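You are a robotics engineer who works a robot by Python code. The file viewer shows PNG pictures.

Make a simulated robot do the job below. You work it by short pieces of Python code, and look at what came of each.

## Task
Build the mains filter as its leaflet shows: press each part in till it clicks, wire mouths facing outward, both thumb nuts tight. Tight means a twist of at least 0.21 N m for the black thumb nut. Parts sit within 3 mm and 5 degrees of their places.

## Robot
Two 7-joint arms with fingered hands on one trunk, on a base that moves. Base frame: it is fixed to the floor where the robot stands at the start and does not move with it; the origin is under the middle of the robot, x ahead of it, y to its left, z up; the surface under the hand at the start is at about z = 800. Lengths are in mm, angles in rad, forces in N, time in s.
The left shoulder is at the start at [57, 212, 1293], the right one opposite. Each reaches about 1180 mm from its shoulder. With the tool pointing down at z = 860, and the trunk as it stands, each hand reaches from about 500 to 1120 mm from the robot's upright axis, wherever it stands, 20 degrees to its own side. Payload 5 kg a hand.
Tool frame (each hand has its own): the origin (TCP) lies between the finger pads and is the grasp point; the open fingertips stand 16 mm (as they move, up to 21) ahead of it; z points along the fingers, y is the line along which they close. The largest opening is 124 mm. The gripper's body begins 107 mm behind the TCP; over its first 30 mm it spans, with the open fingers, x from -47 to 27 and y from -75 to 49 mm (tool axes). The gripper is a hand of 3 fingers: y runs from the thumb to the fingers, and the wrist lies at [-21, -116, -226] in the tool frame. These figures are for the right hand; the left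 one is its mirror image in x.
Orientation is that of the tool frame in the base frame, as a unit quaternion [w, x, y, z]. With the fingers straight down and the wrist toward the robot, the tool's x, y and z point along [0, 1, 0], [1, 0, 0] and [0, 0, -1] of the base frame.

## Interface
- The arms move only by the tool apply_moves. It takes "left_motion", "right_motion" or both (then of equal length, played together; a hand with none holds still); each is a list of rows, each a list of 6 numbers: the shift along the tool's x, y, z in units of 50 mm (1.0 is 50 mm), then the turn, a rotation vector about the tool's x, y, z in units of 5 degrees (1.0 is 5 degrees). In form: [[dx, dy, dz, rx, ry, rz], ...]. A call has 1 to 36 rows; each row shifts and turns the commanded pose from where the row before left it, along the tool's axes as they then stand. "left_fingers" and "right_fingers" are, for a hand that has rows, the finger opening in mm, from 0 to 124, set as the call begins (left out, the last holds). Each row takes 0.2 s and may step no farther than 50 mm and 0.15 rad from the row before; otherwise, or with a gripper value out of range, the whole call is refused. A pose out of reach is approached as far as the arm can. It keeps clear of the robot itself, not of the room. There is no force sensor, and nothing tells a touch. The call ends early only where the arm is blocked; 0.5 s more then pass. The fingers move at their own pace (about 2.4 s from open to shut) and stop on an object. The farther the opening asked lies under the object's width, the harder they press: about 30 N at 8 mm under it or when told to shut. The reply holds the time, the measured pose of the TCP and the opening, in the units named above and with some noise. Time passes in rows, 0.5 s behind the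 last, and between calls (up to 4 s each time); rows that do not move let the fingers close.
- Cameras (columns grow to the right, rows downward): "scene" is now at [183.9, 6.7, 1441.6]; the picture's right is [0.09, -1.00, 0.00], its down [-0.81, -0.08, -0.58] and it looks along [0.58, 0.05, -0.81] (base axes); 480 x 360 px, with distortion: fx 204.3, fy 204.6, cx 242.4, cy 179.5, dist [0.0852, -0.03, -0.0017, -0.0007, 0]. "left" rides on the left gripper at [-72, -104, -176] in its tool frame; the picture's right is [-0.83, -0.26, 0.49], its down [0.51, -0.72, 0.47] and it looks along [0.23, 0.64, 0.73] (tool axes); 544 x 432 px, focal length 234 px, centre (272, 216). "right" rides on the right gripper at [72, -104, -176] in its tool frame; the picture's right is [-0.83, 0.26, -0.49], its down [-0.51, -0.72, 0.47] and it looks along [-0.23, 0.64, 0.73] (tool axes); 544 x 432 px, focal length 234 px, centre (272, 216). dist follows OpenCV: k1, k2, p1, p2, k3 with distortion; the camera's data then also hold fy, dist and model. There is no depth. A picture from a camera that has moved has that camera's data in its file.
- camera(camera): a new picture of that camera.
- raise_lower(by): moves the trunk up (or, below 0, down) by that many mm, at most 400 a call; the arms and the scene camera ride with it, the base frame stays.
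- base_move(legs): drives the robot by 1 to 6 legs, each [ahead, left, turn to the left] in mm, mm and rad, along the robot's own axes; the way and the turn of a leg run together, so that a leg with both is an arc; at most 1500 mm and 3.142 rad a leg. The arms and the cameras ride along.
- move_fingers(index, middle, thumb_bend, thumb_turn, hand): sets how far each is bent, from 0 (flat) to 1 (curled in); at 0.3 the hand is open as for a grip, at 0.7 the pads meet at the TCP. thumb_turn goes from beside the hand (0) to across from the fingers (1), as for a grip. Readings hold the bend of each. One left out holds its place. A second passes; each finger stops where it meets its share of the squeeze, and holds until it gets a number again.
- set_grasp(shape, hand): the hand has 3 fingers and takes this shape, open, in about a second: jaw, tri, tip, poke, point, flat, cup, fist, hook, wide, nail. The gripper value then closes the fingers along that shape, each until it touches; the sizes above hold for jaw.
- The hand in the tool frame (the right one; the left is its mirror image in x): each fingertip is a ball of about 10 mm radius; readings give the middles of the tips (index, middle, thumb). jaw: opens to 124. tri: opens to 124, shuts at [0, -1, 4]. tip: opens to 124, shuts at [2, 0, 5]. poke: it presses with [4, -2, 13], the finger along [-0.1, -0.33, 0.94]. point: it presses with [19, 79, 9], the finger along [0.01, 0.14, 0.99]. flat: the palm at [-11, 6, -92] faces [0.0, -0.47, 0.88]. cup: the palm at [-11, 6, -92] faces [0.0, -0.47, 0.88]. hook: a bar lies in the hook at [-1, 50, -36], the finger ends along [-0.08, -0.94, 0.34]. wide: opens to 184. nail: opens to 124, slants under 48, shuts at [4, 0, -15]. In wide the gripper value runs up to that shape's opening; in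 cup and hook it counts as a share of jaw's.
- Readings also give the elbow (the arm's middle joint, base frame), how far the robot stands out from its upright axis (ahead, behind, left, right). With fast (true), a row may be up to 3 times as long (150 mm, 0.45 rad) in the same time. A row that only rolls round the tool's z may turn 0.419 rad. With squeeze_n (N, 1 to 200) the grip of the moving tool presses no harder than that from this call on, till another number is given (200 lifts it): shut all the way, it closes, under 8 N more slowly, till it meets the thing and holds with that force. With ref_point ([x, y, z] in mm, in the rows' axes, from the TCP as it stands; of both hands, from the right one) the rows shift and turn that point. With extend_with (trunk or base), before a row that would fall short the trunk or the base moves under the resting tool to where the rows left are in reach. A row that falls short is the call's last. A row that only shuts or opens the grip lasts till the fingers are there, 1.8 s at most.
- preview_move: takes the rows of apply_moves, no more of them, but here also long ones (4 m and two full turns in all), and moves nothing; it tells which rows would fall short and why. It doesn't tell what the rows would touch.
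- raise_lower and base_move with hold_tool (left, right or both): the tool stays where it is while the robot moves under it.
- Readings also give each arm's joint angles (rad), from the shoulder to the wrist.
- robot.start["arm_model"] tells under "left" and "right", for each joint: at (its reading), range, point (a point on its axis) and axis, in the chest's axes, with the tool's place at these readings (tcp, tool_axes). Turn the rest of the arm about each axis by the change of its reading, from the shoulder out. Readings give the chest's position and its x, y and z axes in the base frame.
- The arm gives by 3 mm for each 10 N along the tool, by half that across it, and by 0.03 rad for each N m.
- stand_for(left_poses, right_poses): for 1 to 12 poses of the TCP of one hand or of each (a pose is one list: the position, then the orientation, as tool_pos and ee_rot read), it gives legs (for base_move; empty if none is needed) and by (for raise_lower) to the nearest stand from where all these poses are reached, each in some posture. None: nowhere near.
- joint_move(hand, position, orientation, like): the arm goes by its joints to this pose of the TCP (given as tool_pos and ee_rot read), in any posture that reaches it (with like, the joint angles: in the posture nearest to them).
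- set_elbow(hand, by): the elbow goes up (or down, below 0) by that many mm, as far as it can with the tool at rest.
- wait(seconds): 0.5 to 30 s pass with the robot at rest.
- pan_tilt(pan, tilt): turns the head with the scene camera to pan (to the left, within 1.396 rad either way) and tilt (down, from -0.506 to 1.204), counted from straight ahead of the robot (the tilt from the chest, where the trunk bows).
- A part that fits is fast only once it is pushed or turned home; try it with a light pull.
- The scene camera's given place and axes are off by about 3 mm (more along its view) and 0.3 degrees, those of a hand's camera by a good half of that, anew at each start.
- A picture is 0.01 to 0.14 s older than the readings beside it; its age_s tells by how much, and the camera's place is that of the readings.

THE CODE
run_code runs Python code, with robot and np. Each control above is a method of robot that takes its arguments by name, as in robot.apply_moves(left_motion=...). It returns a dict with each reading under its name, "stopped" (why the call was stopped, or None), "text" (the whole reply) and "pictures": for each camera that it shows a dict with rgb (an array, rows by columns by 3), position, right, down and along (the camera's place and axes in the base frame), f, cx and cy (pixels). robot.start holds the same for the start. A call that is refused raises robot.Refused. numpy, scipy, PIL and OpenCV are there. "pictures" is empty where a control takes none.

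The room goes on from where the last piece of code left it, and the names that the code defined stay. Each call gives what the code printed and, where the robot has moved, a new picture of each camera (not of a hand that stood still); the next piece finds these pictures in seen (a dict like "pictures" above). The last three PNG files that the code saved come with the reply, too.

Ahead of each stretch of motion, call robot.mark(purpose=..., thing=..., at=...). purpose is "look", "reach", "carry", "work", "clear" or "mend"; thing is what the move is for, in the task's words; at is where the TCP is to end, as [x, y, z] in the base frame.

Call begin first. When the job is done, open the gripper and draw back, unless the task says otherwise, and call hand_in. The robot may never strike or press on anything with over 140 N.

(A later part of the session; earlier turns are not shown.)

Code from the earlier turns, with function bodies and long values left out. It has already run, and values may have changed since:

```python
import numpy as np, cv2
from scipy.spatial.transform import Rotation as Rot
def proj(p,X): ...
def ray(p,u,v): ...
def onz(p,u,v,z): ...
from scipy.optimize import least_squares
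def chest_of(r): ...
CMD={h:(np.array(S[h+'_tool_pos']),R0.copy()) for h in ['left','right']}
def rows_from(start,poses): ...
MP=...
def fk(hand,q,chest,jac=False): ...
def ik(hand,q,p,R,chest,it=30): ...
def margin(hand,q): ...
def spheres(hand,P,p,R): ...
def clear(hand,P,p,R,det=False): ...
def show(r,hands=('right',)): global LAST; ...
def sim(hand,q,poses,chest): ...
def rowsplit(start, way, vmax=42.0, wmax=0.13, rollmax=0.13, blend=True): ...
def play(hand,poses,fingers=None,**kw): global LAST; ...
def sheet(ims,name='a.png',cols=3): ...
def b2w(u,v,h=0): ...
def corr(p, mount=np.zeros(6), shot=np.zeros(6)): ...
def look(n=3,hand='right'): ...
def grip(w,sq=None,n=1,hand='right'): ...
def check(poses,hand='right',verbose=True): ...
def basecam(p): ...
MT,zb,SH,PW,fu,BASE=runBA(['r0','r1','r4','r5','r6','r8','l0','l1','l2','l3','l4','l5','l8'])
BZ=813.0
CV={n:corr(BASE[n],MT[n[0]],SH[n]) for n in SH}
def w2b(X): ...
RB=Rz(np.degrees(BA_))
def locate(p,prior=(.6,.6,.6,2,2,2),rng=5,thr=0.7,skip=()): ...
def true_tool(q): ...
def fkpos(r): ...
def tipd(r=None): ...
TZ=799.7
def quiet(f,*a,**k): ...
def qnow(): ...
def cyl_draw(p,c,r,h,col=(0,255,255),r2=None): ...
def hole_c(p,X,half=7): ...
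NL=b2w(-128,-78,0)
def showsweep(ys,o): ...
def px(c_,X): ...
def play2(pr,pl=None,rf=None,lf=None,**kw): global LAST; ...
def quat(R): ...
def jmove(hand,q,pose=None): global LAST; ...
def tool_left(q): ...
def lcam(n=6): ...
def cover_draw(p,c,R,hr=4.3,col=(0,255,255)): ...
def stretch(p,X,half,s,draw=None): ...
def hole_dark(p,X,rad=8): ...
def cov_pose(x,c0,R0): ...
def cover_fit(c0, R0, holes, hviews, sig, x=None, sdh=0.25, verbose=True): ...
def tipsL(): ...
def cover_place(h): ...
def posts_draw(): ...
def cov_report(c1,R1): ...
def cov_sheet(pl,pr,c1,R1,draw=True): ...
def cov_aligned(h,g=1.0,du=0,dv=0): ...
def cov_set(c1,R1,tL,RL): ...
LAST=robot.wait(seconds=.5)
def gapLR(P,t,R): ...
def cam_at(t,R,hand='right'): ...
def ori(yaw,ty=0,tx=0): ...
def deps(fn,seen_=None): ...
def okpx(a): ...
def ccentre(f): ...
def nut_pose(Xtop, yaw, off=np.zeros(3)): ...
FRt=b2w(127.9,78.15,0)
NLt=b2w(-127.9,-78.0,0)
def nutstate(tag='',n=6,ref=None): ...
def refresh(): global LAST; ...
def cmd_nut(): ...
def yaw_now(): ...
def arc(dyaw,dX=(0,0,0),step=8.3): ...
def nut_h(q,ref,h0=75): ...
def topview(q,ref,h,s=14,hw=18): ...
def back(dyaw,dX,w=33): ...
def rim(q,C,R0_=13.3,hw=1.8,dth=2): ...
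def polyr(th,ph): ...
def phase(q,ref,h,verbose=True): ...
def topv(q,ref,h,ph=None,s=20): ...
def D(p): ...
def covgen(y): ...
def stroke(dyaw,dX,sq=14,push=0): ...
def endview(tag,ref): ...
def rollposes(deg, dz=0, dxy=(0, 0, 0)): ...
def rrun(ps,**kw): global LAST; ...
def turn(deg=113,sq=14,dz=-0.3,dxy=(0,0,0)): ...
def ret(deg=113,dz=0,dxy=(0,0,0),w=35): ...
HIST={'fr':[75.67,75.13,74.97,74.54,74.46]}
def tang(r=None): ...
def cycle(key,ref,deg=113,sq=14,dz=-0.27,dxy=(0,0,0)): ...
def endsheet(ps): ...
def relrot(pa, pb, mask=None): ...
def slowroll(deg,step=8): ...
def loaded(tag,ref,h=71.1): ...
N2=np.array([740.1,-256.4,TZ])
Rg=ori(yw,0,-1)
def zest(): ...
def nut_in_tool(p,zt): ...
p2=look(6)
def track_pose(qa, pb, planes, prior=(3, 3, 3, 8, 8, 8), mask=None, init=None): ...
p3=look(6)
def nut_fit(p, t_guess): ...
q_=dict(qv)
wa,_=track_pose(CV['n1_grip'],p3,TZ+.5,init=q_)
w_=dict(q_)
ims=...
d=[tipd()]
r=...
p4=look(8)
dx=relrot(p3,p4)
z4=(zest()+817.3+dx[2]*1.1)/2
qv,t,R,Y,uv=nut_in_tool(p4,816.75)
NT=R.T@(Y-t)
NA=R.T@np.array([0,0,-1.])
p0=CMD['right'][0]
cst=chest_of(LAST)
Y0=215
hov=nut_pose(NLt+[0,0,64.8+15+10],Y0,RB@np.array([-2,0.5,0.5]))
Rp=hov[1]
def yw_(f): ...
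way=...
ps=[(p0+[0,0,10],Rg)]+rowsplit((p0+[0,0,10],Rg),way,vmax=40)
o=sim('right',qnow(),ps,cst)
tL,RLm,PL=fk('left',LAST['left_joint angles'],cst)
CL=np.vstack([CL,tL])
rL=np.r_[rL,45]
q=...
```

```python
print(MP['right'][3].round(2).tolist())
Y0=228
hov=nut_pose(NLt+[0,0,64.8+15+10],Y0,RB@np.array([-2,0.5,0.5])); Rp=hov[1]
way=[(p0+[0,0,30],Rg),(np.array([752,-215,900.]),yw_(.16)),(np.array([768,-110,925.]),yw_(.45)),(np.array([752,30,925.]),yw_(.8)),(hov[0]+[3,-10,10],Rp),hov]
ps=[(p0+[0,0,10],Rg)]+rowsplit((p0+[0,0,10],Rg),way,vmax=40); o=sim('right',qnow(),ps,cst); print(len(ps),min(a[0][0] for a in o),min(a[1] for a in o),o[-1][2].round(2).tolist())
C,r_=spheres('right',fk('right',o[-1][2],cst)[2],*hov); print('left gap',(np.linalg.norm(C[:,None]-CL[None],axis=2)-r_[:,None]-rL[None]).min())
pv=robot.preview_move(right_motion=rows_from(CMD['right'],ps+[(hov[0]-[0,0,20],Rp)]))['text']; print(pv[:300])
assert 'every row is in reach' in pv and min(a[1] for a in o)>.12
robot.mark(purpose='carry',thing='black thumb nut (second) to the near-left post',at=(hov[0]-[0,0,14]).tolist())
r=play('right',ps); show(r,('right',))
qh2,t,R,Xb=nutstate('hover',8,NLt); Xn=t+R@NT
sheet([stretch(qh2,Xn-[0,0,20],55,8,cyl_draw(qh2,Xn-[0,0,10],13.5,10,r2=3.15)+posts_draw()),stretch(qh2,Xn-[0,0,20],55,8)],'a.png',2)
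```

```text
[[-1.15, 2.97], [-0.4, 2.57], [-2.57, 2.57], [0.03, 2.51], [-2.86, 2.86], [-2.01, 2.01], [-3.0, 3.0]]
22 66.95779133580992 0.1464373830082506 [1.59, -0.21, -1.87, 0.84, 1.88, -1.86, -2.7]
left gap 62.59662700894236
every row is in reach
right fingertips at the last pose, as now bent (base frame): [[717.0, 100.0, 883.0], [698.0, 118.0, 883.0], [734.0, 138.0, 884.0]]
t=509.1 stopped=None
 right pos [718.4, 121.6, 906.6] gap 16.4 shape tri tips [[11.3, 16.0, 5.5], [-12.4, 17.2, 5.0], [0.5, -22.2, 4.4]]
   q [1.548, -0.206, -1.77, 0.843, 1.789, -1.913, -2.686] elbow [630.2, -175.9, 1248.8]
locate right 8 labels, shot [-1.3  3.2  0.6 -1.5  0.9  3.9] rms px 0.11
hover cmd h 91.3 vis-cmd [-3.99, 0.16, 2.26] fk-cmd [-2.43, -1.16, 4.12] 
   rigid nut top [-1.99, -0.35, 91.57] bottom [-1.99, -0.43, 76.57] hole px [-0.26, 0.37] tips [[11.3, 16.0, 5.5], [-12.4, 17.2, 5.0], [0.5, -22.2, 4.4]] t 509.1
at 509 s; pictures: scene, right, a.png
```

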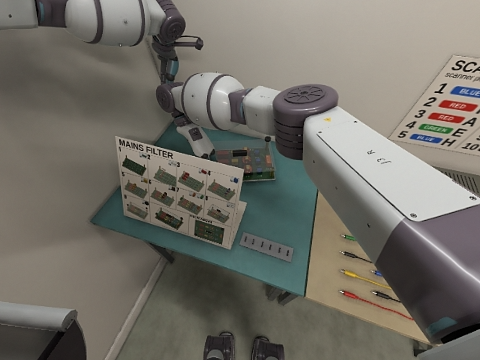

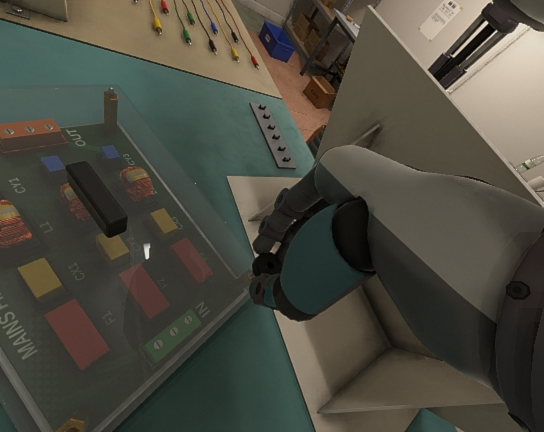

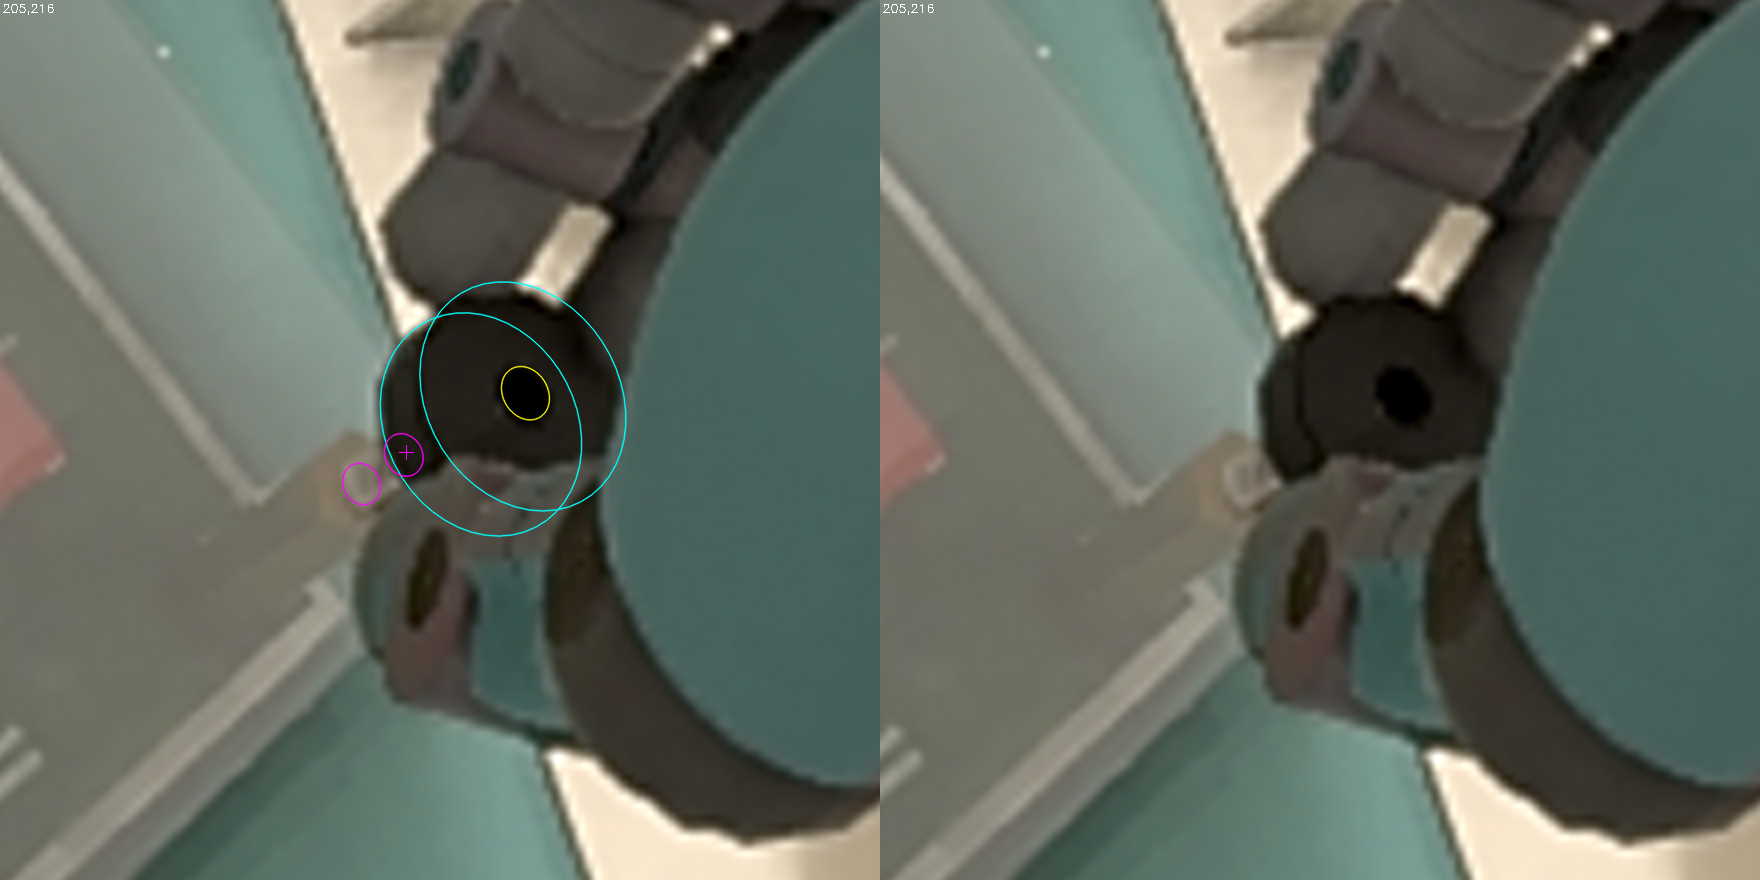

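```python
uv=hole_c(qh2,Xn); f_=least_squares(lambda s:np.r_[(proj(qh2,t+R@(NT+s))[0]-uv)/.05,s/np.array([.15,.15,.6])],np.zeros(3)); print(f_.x); NT=NT+f_.x; uvN0=uv; print(NT)
Xb=t+R@NT+15*(R@NA); e=NLt-Xb; e[2]=0; print(RB.T@e)
cur=CMD['right'][0]; Rh=CMD['right'][1]
tg=cur+e*0.7+[0,0,-(Xb[2]-(BZ+64.8+4.5))]
r=play('right',[((cur+tg)/2+e*0.2,Rh),(tg,Rh)]); print(r['right_joint angles'])
q1,t1,R1_,Xb=nutstate('pre',8,ref=NLt)
```

```text
[-0.1 -0.1  0.6]
[-0.3  0.5  2.6]
[2.1 0.4 0. ]
[1.541, -0.208, -1.772, 0.833, 1.782, -1.908, -2.693]
locate right 8 labels, shot [-0.3  3.3  1.3 -2.2  0.5  3.9] rms px 0.11
pre cmd h 84.7 vis-cmd [-3.79, 1.09, 2.48] fk-cmd [-2.88, -0.42, 5.24] 
   rigid nut top [-0.43, 0.9, 84.51] bottom [-0.44, 0.83, 69.51] hole px [0.01, 0.09] tips [[11.3, 16.0, 5.5], [-12.4, 17.2, 5.0], [0.5, -22.2, 4.4]] t 509.9
at 510 s; pictures: scene, right
```

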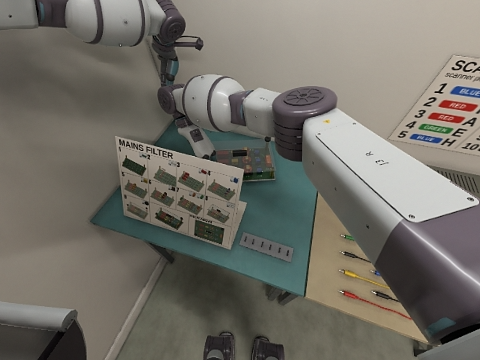

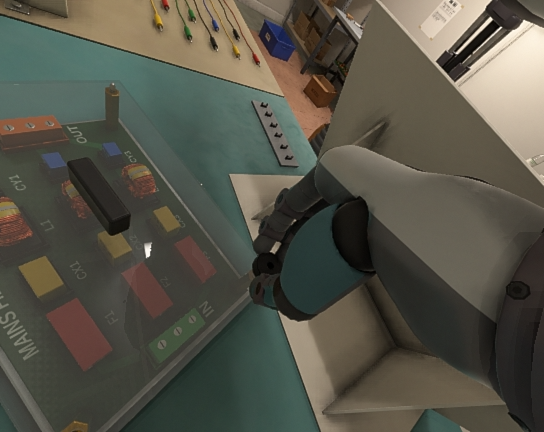

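```python
cur=CMD['right'][0]; c2=RB@np.array([0.35,-0.8,0])
r=play('right',[(cur+c2+[0,0,-2.5],Rh),(cur+c2+[0,0,-4.8],Rh),(cur+c2+[0,0,-6.8],Rh)])
q2,t2,R2,Xb=nutstate('on',8,ref=NLt); print(nut_h(q2,NLt,77.5))
Xn=t2+R2@NT
sheet([stretch(q2,Xn-[0,0,15],40,10,cyl_draw(q2,Xn-[0,0,10],13.5,10,r2=3.15)+posts_draw()),stretch(q2,Xn-[0,0,15],40,10)],'a.png',2)
```

```text
locate right 8 labels, shot [-0.5  3.   0.7 -1.4  0.7  2.3] rms px 0.11
on cmd h 77.9 vis-cmd [-4.11, 0.66, 1.75] fk-cmd [-1.48, 0.3, 4.27] 
   rigid nut top [-0.4, -0.33, 76.98] bottom [-0.4, -0.41, 61.98] hole px [-0.29, -0.34] tips [[11.3, 16.0, 5.5], [-11.7, 14.5, 4.4], [0.4, -21.3, 3.2]] t 510.8
(np.float64(77.4), np.float64(0.02))
at 511 s; pictures: scene, right, a.png
```

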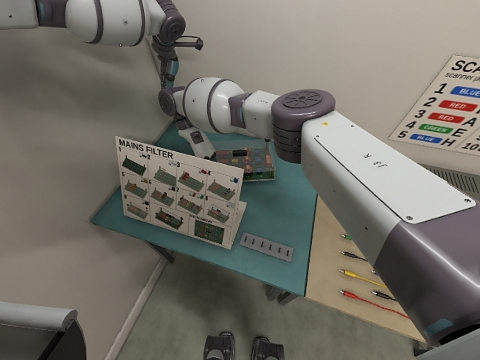

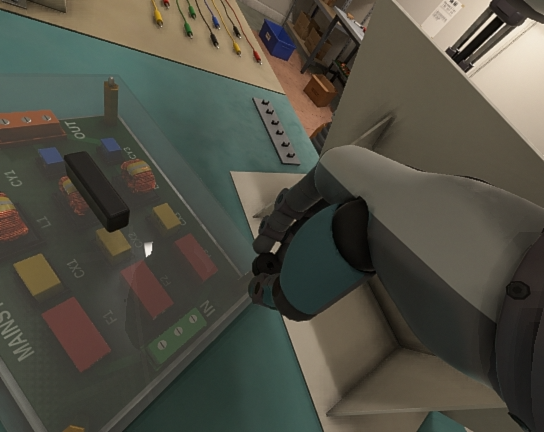

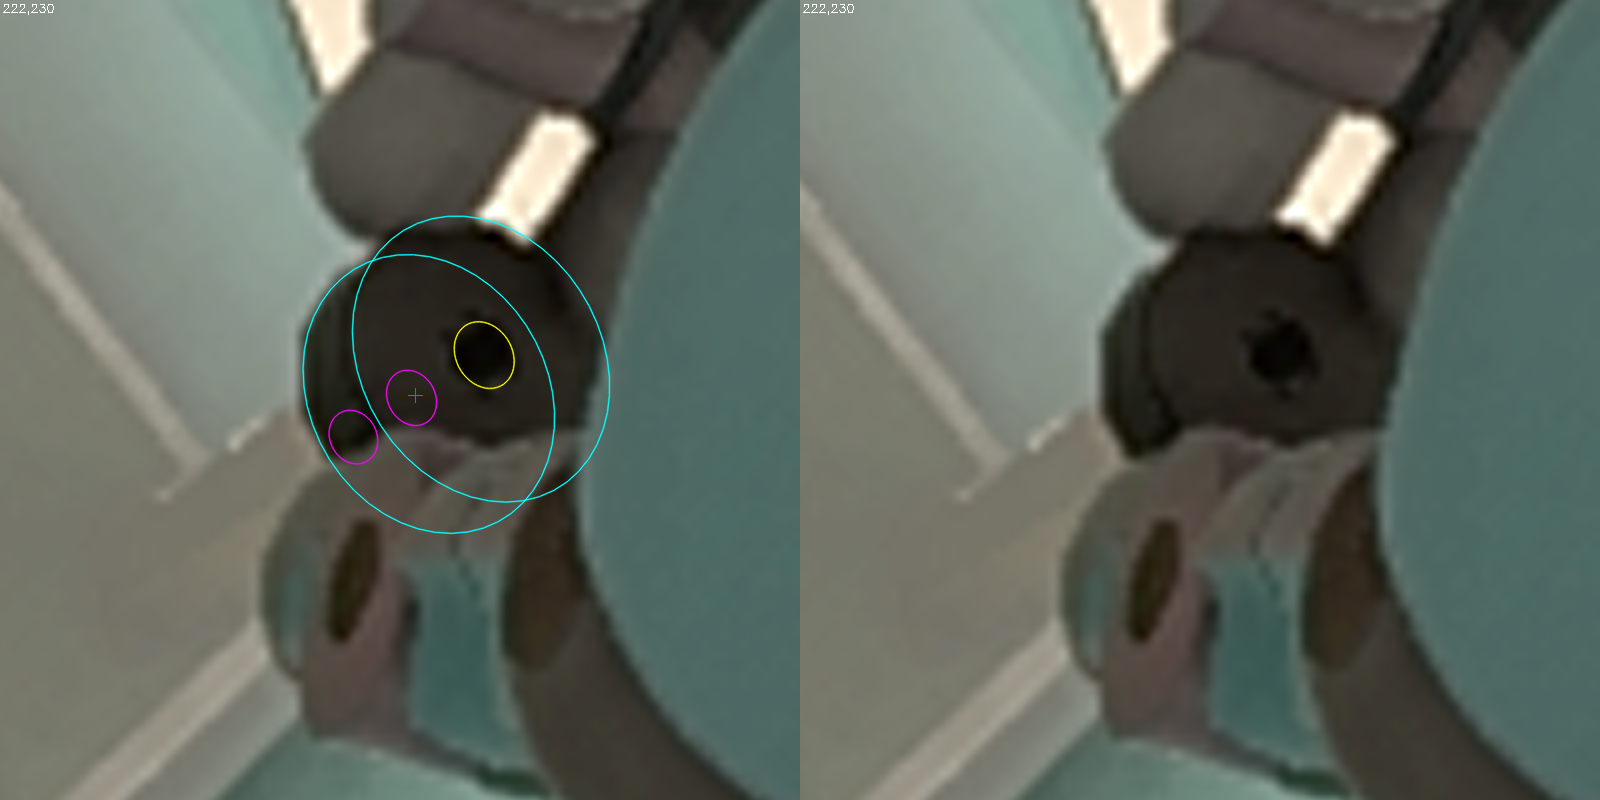

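```python
cur=CMD['right'][0]; c2=RB@np.array([0.3,0.3,0])
r=play('right',[(cur+c2+[0,0,-1.6],Rh),(cur+c2+[0,0,-3.2],Rh)])
q2,t2,R2,Xb=nutstate('on2',8,ref=NLt); h0=nut_h(q2,NLt,75.5); print(h0,phase(q2,NLt,h0[0])); CV['nl_a']=q2; HIST['nl']=[float(h0[0])]
if h0[0]<76.3:
    robot.mark(purpose='work',thing='black thumb nut (second): screw it down',at=CMD['right'][0].tolist())
    ps=arc(-124,RB@np.array([0,0,-0.8])); print(check(ps)); pv=robot.preview_move(right_motion=rows_from(CMD['right'],ps))['text']; assert 'every row is in reach' in pv, pv
    r=play('right',ps,squeeze_n=14); print(r['stopped'],r['right_joint angles'])
    im1,h=endview('nl_end1',NLt); sheet([im1],'a.png',1)
```

```text
locate right 8 labels, shot [-1.6  3.7  0.3 -1.2  0.9  2.4] rms px 0.11
on2 cmd h 74.7 vis-cmd [-4.18, 0.03, 2.23] fk-cmd [-3.2, -0.92, 4.71] 
   rigid nut top [-0.17, -0.66, 74.27] bottom [-0.17, -0.74, 59.27] hole px [0.04, -0.2] tips [[13.1, 15.6, 5.2], [-12.8, 15.3, 5.7], [1.0, -21.7, 3.7]] t 511.6
(np.float64(75.4), np.float64(0.02)) (np.float64(26.0), np.float64(0.17), np.float64(0.224), [50, 45])
clear min 34 at row 15/16 sphere 13; joint margin 0.13; end q [1.46, 0.31, -1.67, 1.49, 1.62, -0.76, -0.56] elbow [ 677. -415. 1213.]
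34.38149461281446
None [1.445, 0.311, -1.63, 1.491, 1.602, -0.791, -0.557]
locate right 2 labels, shot [ 0.3  2.7  0.3  0.3 -0.4  1.6] rms px 0.03
nl_end1 cmd h 73.9 vis-cmd [-4.03, 1.04, 2.49] fk-cmd [-3.17, 0.68, 4.88] 
   rigid nut top [-0.04, 0.36, 73.73] bottom [-0.09, 0.36, 58.73] hole px [0.17, -0.6] tips [[13.1, 15.6, 5.2], [-12.2, 17.2, 4.7], [-0.3, -21.9, 2.9]] t 515.3
   nut top (np.float64(74.77), np.float64(0.09)) phase (np.float64(27.0), np.float64(0.166), np.float64(0.222)) yaw 104 vis lag 3.1
at 515 s; pictures: scene, right, a.png
```

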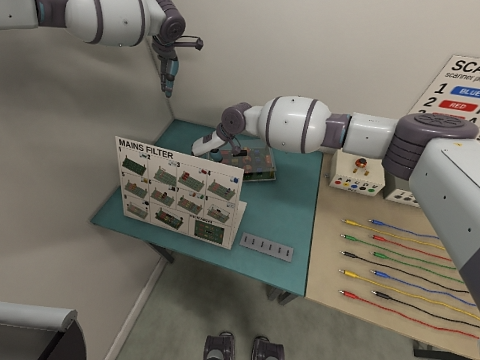

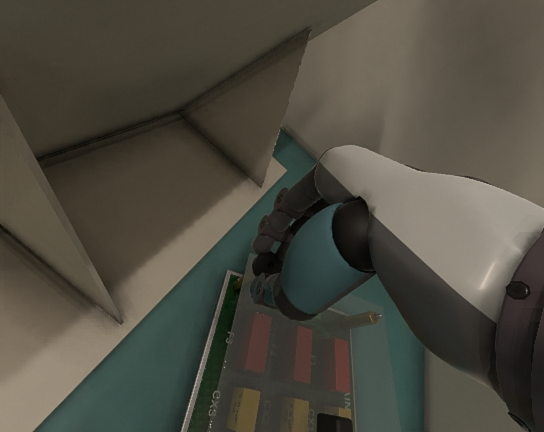

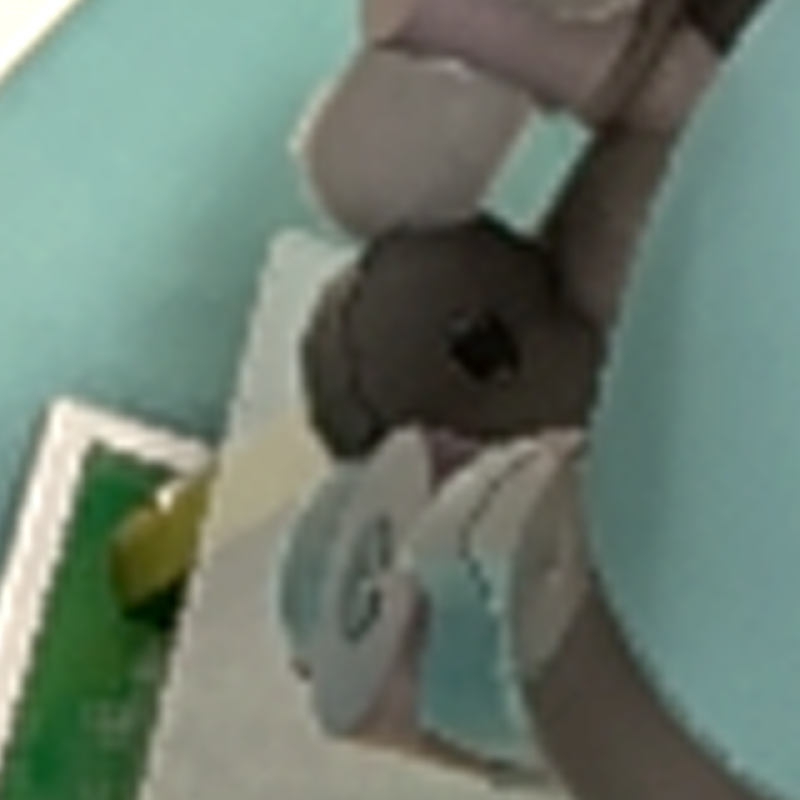

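```python
t,R=CMD['right']; tc=cmd_nut(); t0=np.r_[tc[:2],t[2]+0.3]
keep=CMD['right']; CMD['right']=(t0,ori(yaw_now())); ps=rollposes(-124); CMD['right']=keep
rrun([keep]+ps,right_fingers=35)
q=quiet(locate,look(6)); t,R=true_tool(q); h=nut_h(q,NLt,75); ph=phase(q,NLt,h[0]); HIST['nl'].append(float(h[0])); CV['nl_2']=q
print('nut top',h,'phase',ph,'tool',(RB.T@(t-NLt)).round(1).tolist(),yaw_now())
sheet([stretch(q,NLt+[0,0,60],40,10)],'a.png',1)
```

```text
None t 518.8 gap 35.2 yaw lag 1.0 q [1.52, -0.19, -1.76, 0.85, 1.75, -1.88, -2.69]
nut top (np.float64(74.94), np.float64(-0.0)) phase (np.float64(27.5), np.float64(0.135), np.float64(0.214), [63, 85]) tool [0.7, 0.1, 75.3] -131.99999999999997
at 519 s; pictures: scene, right, a.png
```

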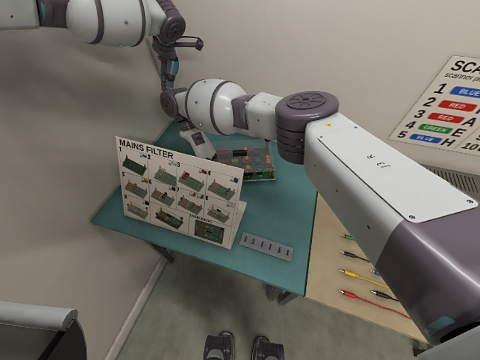

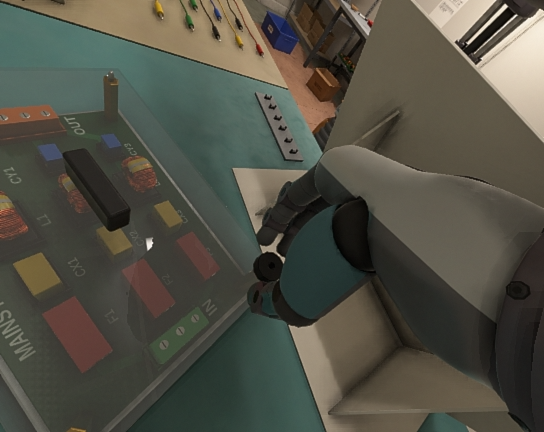

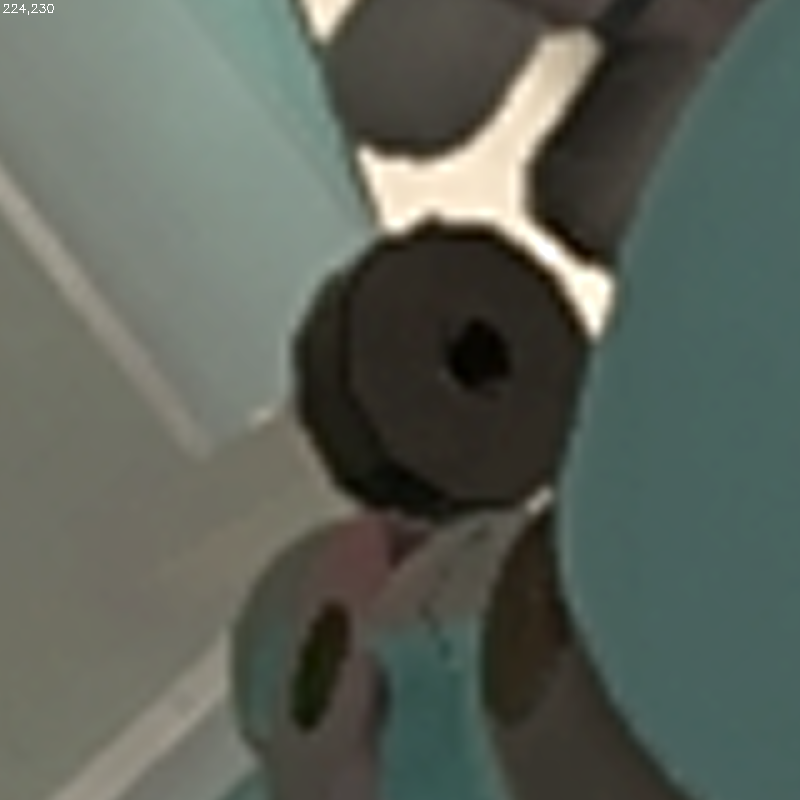

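```python
for i in range(4):
    q=cycle('nl',NLt,124,dz=-0.2,dxy=RB@np.array([-0.4,0,0]) if i==0 else (0,0,0))
    if q is None: break
print(HIST['nl'])
```

```text
None t 522.1 gap 16.8 yaw lag 4.4 q [1.46, 0.3, -1.65, 1.49, 1.61, -0.79, -0.55]
   end tips [[13.2, 16.3, 4.9], [-12.2, 17.7, 5.0], [-1.5, -21.5, 2.8]] tangential 1.7
None t 525.8 gap 34.7 yaw lag 2.9 q [1.51, -0.2, -1.75, 0.84, 1.74, -1.89, -2.68]
   nut top 74.52 side 0.02 phase 27.0 tool [0.3, 0.5, 75.7]
None t 529.0 gap 17.5 yaw lag 2.4 q [1.42, 0.3, -1.6, 1.48, 1.57, -0.83, -0.55]
   end tips [[13.9, 17.2, 5.5], [-13.1, 16.9, 5.0], [0.1, -21.2, 4.0]] tangential 0.0
None t 532.6 gap 34.4 yaw lag 2.9 q [1.5, -0.19, -1.73, 0.85, 1.72, -1.9, -2.68]
   nut top 74.13 side -0.05 phase 29.0 tool [0.5, -0.3, 75.5]
None t 535.7 gap 17.3 yaw lag 2.4 q [1.43, 0.3, -1.61, 1.48, 1.57, -0.82, -0.54]
   end tips [[12.7, 16.9, 4.7], [-11.5, 15.5, 5.2], [-0.2, -22.1, 4.2]] tangential 0.5
None t 539.2 gap 34.9 yaw lag 5.4 q [1.51, -0.2, -1.74, 0.84, 1.72, -1.9, -2.69]
   nut top 73.99 side 0.04 phase 27.0 tool [0.3, 0.3, 74.9]
None t 542.3 gap 17.3 yaw lag 6.3 q [1.44, 0.3, -1.62, 1.48, 1.59, -0.81, -0.55]
   end tips [[13.3, 17.4, 5.3], [-11.8, 16.7, 5.3], [0.0, -22.0, 3.2]] tangential 0.5
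None t 545.9 gap 35.7 yaw lag 2.9 q [1.51, -0.2, -1.75, 0.85, 1.74, -1.89, -2.69]
   nut top 73.66 side -0.13 phase 29.0 tool [-1.3, 0.1, 75.3]
[75.4, 74.94, 74.52, 74.13, 73.99, 73.66]
at 546 s; pictures: scene
```

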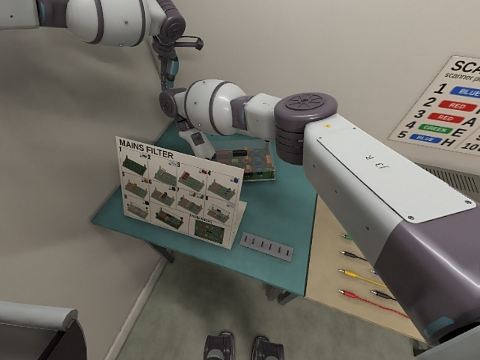

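```python
for i in range(4):
    q=cycle('nl',NLt,124,dz=-0.28)
    if q is None: break
print(HIST['nl'])
```

```text
None t 549.3 gap 18.1 yaw lag 2.4 q [1.44, 0.3, -1.63, 1.48, 1.59, -0.8, -0.55]
   end tips [[12.2, 15.9, 4.6], [-12.2, 17.1, 4.3], [-1.9, -20.9, 2.9]] tangential 1.6
None t 552.8 gap 35.3 yaw lag 2.9 q [1.51, -0.19, -1.74, 0.85, 1.73, -1.89, -2.68]
   nut top 73.22 side -0.01 phase 0.5 tool [-0.3, 0.3, 74.5]
None t 556.1 gap 17.5 yaw lag 2.4 q [1.44, 0.3, -1.63, 1.48, 1.59, -0.81, -0.55]
   end tips [[13.2, 16.6, 4.9], [-13.0, 16.7, 4.5], [0.0, -21.0, 3.0]] tangential -0.2
None t 559.6 gap 34.6 yaw lag 7.3 q [1.51, -0.2, -1.75, 0.84, 1.74, -1.89, -2.69]
   nut top 72.97 side 0.14 phase 0.5 tool [-0.1, 0.8, 75.0]
None t 562.8 gap 17.2 yaw lag 6.3 q [1.46, 0.3, -1.65, 1.48, 1.61, -0.8, -0.55]
   end tips [[13.5, 16.8, 5.2], [-11.6, 18.3, 3.9], [0.3, -21.0, 3.9]] tangential 0.4
None t 566.3 gap 34.1 yaw lag 7.3 q [1.52, -0.19, -1.76, 0.86, 1.74, -1.88, -2.69]
   nut top 72.85 side 0.03 phase 0.5 tool [-0.2, -0.7, 74.1]
None t 569.5 gap 17.5 yaw lag -1.8 q [1.46, 0.3, -1.65, 1.49, 1.6, -0.79, -0.54]
   end tips [[13.1, 16.7, 5.6], [-11.6, 16.7, 4.5], [0.8, -21.5, 3.1]] tangential -0.4
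None t 573.0 gap 34.0 yaw lag -0.9 q [1.51, -0.19, -1.74, 0.85, 1.73, -1.89, -2.68]
   nut top 72.14 side -0.03 phase 29.0 tool [0.4, 0.1, 73.7]
[75.4, 74.94, 74.52, 74.13, 73.99, 73.66, 73.22, 72.97, 72.85, 72.14]
at 573 s; pictures: scene
```

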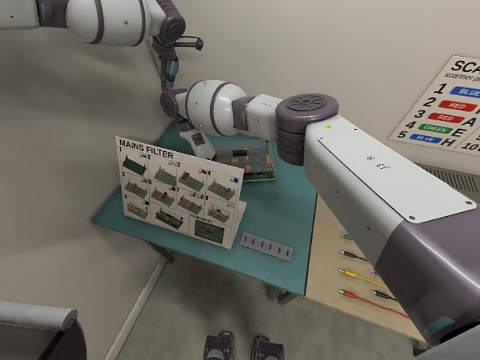

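```python
for i in range(3):
    q=cycle('nl',NLt,124,dz=-0.28)
    if q is None: break
print(HIST['nl'])
if q is not None: sheet([stretch(q,NLt+[0,0,60],40,10)],'a.png',1)
```

```text
None t 576.2 gap 17.0 yaw lag 6.3 q [1.42, 0.3, -1.6, 1.48, 1.57, -0.82, -0.55]
   end tips [[12.8, 15.9, 5.3], [-13.7, 17.2, 4.0], [-0.1, -22.5, 3.4]] tangential -0.6
None t 579.8 gap 35.5 yaw lag -1.6 q [1.52, -0.19, -1.75, 0.85, 1.74, -1.89, -2.68]
   nut top 71.83 side 0.02 phase 1.0 tool [0.0, 0.2, 73.4]
None t 583.1 gap 16.8 yaw lag 4.4 q [1.43, 0.3, -1.62, 1.48, 1.58, -0.81, -0.55]
   end tips [[12.0, 16.2, 6.3], [-12.1, 15.8, 5.6], [-0.4, -21.6, 2.8]] tangential 0.1
None t 586.6 gap 36.2 yaw lag 2.9 q [1.52, -0.19, -1.75, 0.85, 1.74, -1.88, -2.68]
   nut top 71.8 side -0.01 phase 3.0 tool [-0.2, -0.0, 73.9]
None t 590.1 gap 18.7 yaw lag 4.4 q [1.43, 0.3, -1.62, 1.49, 1.58, -0.81, -0.55]
   end tips [[13.1, 16.2, 5.4], [-12.3, 17.7, 5.2], [0.5, -22.9, 3.0]] tangential -0.4
None t 593.6 gap 34.5 yaw lag 7.3 q [1.51, -0.2, -1.75, 0.84, 1.74, -1.89, -2.69]
   nut top 71.26 side -0.01 phase 3.5 tool [-0.2, -0.8, 73.4]
[75.4, 74.94, 74.52, 74.13, 73.99, 73.66, 73.22, 72.97, 72.85, 72.14, 71.83, 71.8, 71.26]
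at 594 s; pictures: scene, a.png
```

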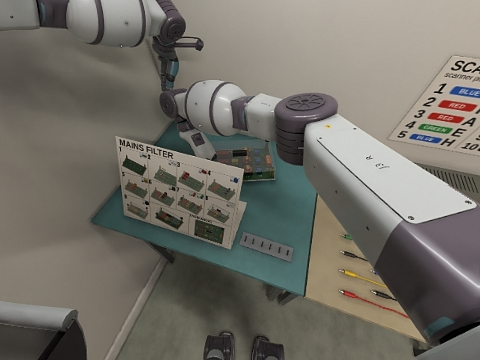

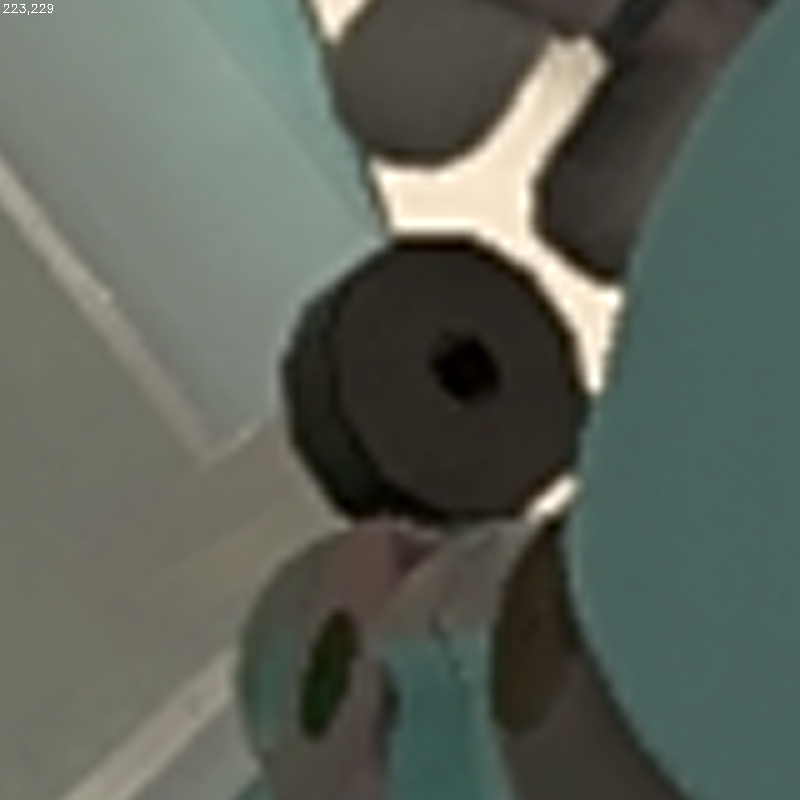

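```python
q=cycle('nl',NLt,124,dz=-0.35)
print(HIST['nl'])
```

```text
None t 596.9 gap 17.5 yaw lag 4.4 q [1.43, 0.3, -1.62, 1.49, 1.59, -0.81, -0.55]
   end tips [[13.7, 14.1, 5.9], [-12.1, 19.2, 4.8], [-2.1, -20.4, 3.5]] tangential 2.6
None t 600.3 gap 36.1 yaw lag 4.7 q [1.51, -0.2, -1.75, 0.83, 1.74, -1.89, -2.7]
   nut top 71.18 side 0.18 phase 8.5 tool [-0.5, 0.5, 73.3]
[75.4, 74.94, 74.52, 74.13, 73.99, 73.66, 73.22, 72.97, 72.85, 72.14, 71.83, 71.8, 71.26, 71.18]
at 600 s; pictures: scene
```

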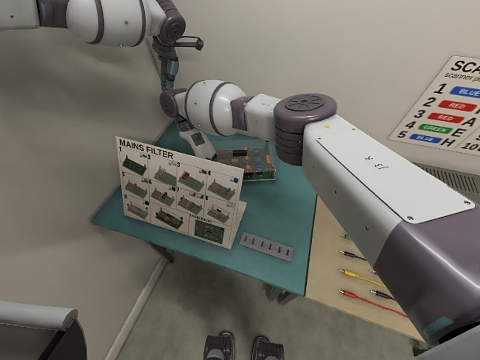

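```python
robot.mark(purpose='work',thing='black thumb nut (second): tighten',at=CMD['right'][0].tolist())
rrun([CMD['right']]+slowroll(50,7.5),right_fingers=0,squeeze_n=20)
qa=loaded('nl_t1',NLt,71.0)
for k in ('nl_a','nl_end1','nl_11','nl_12','nl_13','nl_14'):
    t,R=true_tool(CV[k]); print(k,round(Rot.from_matrix(R@CV[k]['cmd'][1].T).as_rotvec()[2]*1e3,1),end='; ')
sheet([topv(CV['nl_14'],NLt,71.0,8.5),topv(qa,NLt,71.0,phase(qa,NLt,71.0)[0])],'a.png',2)
```

```text
None t 603.2 gap 17.2 yaw lag 9.4 q [1.44, -0.03, -1.58, 0.94, 1.91, -1.62, -1.95]
nl_t1 yaw 178 vis lag 12.5 tips [[12.7, 14.7, 3.5], [-11.9, 20.1, 5.3], [-4.0, -21.3, 3.3]] tang 4.1 phase [27.0, 0.154, 0.231] tool [2.1, 0.1, 73.6]
nl_a 5.2; nl_end1 3.1; nl_11 -0.3; nl_12 3.3; nl_13 6.4; nl_14 6.3;
at 603 s; pictures: scene, right, a.png
```

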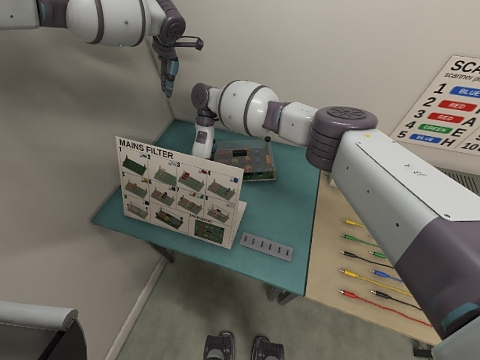

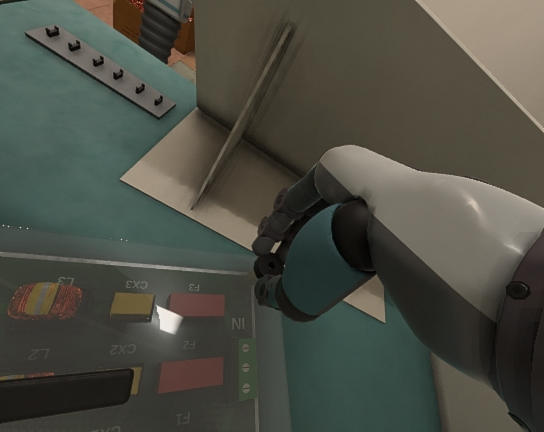

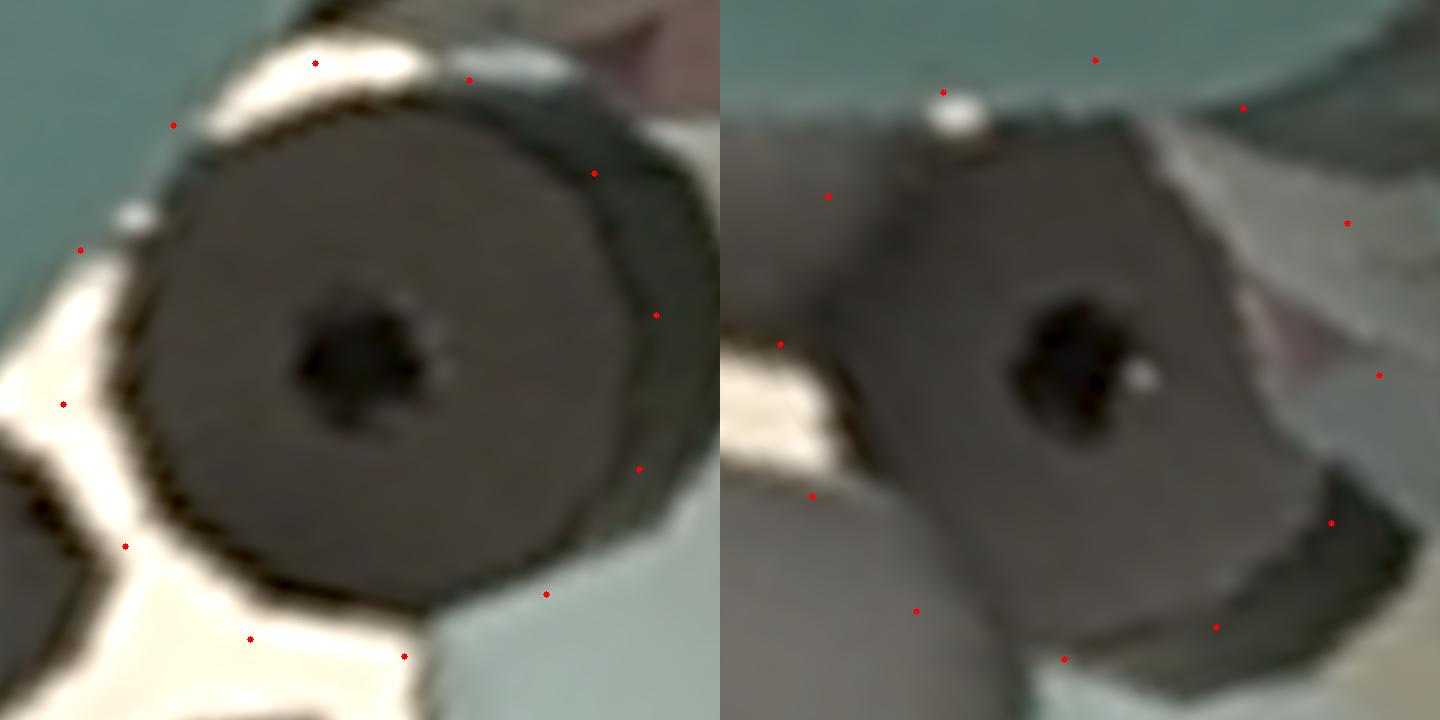

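```python
r=play('right',slowroll(15,5))
qb=loaded('nl_t2',NLt,71.0)
sheet([topv(qa,NLt,71.0,27),topv(qb,NLt,71.0,phase(qb,NLt,71.0)[0])],'a.png',2)
```

```text
nl_t2 yaw 163 vis lag 7.4 tips [[12.7, 14.7, 3.5], [-14.5, 16.9, 4.2], [2.6, -20.5, 2.6]] tang -3.8 phase [24.5, 0.12, 0.224] tool [2.0, -1.1, 73.0]
at 604 s; pictures: scene, right, a.png
```

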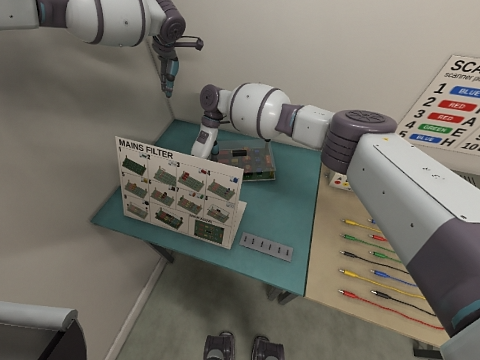

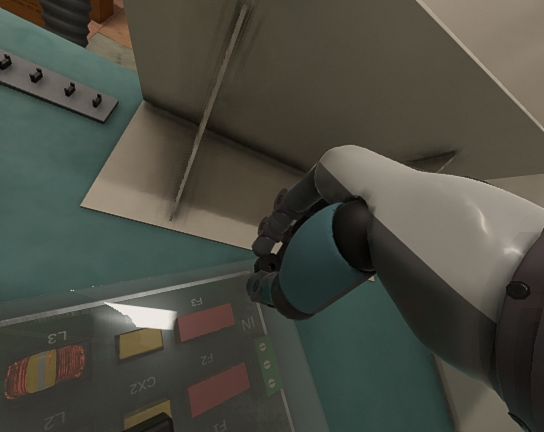

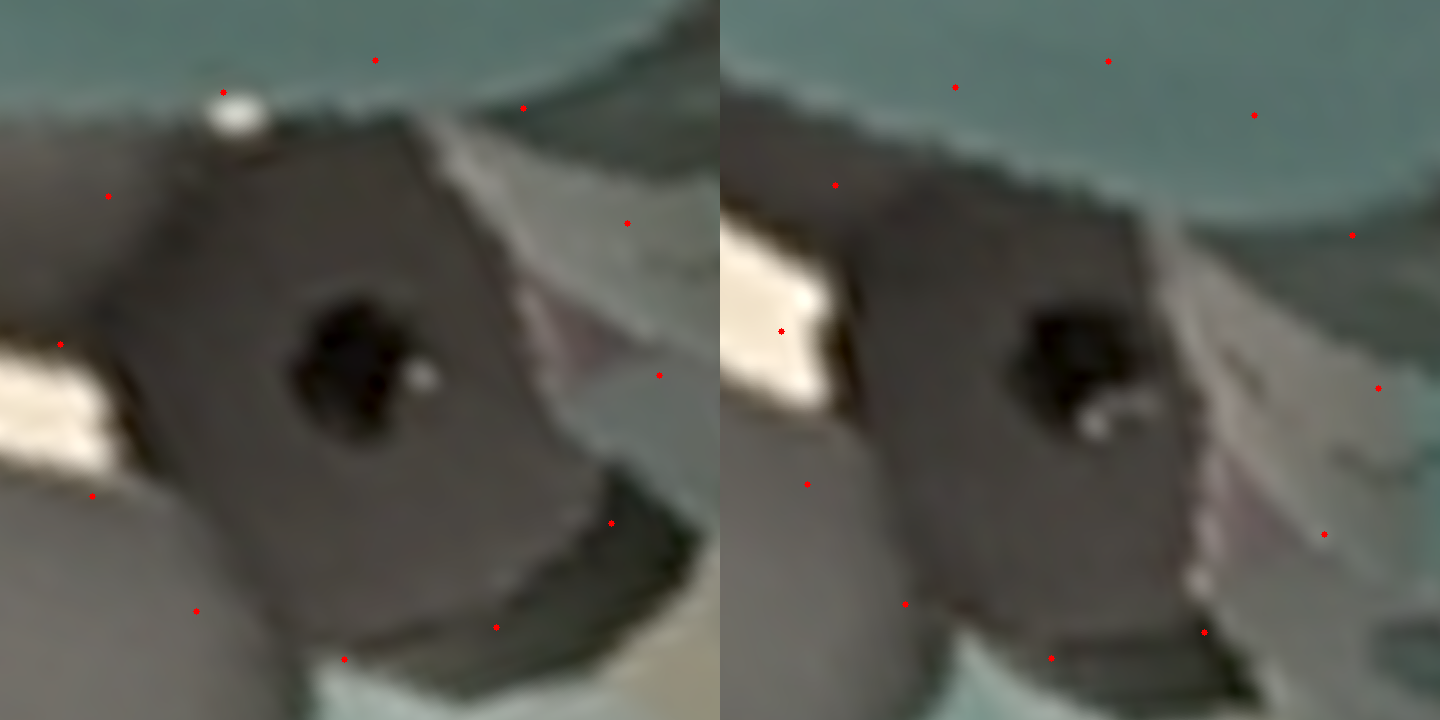

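```python
ps=slowroll(20,5); d=RB@np.array([-1.2,0.5,0]); ps=[(p+d*(i+1)/len(ps),R) for i,(p,R) in enumerate(ps)]
r=play('right',ps,squeeze_n=25); print(r['right_finger_gap'])
qc=loaded('nl_t3',NLt,71.0)
sheet([topv(qb,NLt,71.0,24.5),topv(qc,NLt,71.0,phase(qc,NLt,71.0)[0])],'a.png',2)
```

```text
15.4
nl_t3 yaw 143 vis lag 18.7 tips [[11.8, 11.5, 4.5], [-12.2, 20.1, 4.7], [4.3, -19.7, 3.1]] tang -4.8 phase [27.0, 0.153, 0.183] tool [2.2, -3.8, 72.7]
at 606 s; pictures: scene, right, a.png
```

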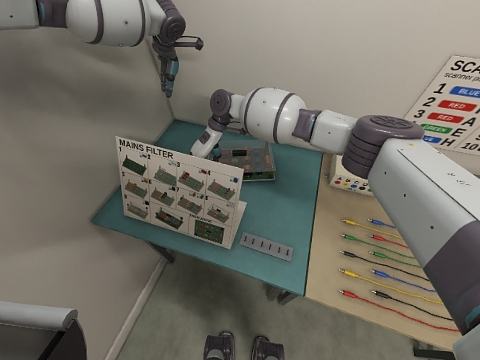

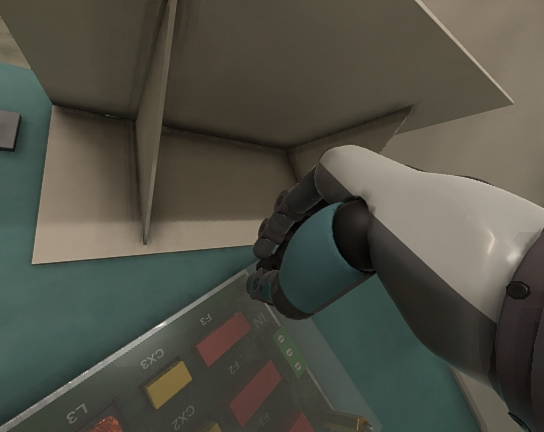

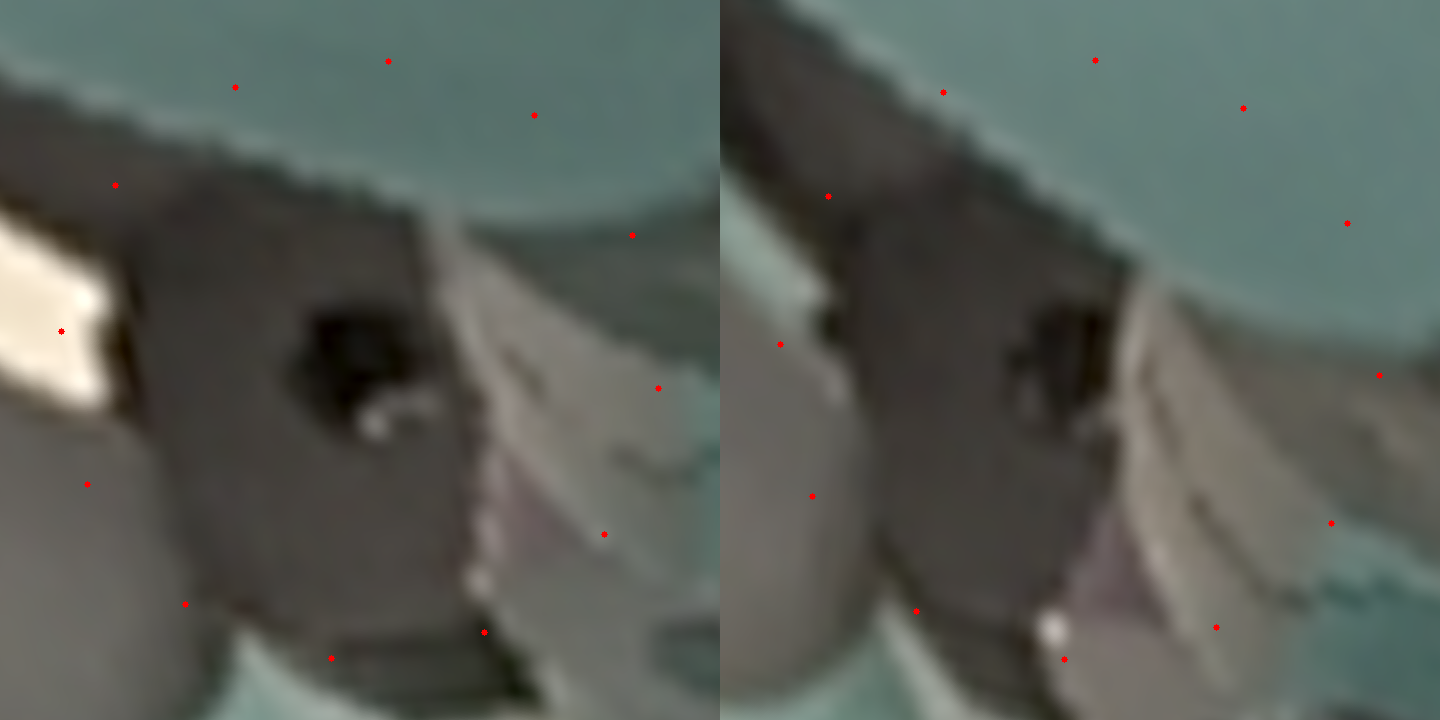

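```python
print('loaded fk-cmd',(RB.T@(fkpos(LAST)-CMD['right'][0])).round(1),'reading-cmd',(RB.T@(np.array(LAST['right_tool_pos'])-CMD['right'][0])).round(1),'vis-cmd',(RB.T@(true_tool(qc)[0]-CMD['right'][0])).round(1))
robot.mark(purpose='clear',thing='black thumb nut (second)',at=CMD['right'][0].tolist())
r=grip(42); qd=loaded('nl_t4',NLt,71.0); relrot(qd,qc)
print('free fk-cmd',(RB.T@(fkpos(LAST)-CMD['right'][0])).round(1),'reading-cmd',(RB.T@(np.array(LAST['right_tool_pos'])-CMD['right'][0])).round(1),'vis-cmd',(RB.T@(true_tool(qd)[0]-CMD['right'][0])).round(1),nut_h(qd,NLt,71))
sheet([topv(qb,NLt,71.0,24.5),topv(qd,NLt,71.0,phase(qd,NLt,71.0)[0])],'a.png',2)
```

```text
loaded fk-cmd [-0.6 -3.5  3. ] reading-cmd [-0.8 -2.1  2.1] vis-cmd [-0.2 -3.6  1.7]
nl_t4 yaw 143 vis lag 11.8 tips [[12.1, 31.0, 4.2], [-12.5, 30.9, 4.7], [0.6, -32.8, 2.7]] tang -1.1 phase [25.0, 0.109, 0.231] tool [0.2, -0.5, 72.8]
n 181 shift [-1.93, -2.8, -0.05] rot mrad [-2.8, 5.2, 5.9] sd [0.36, 0.28, 0.14] med px 0.45
free fk-cmd [-1.7  1.5  2.3] reading-cmd [-1.3  1.4  3.4] vis-cmd [-2.2 -0.3  1.7] (np.float64(71.56), np.float64(-0.04))
at 607 s; pictures: scene, right, a.png
```

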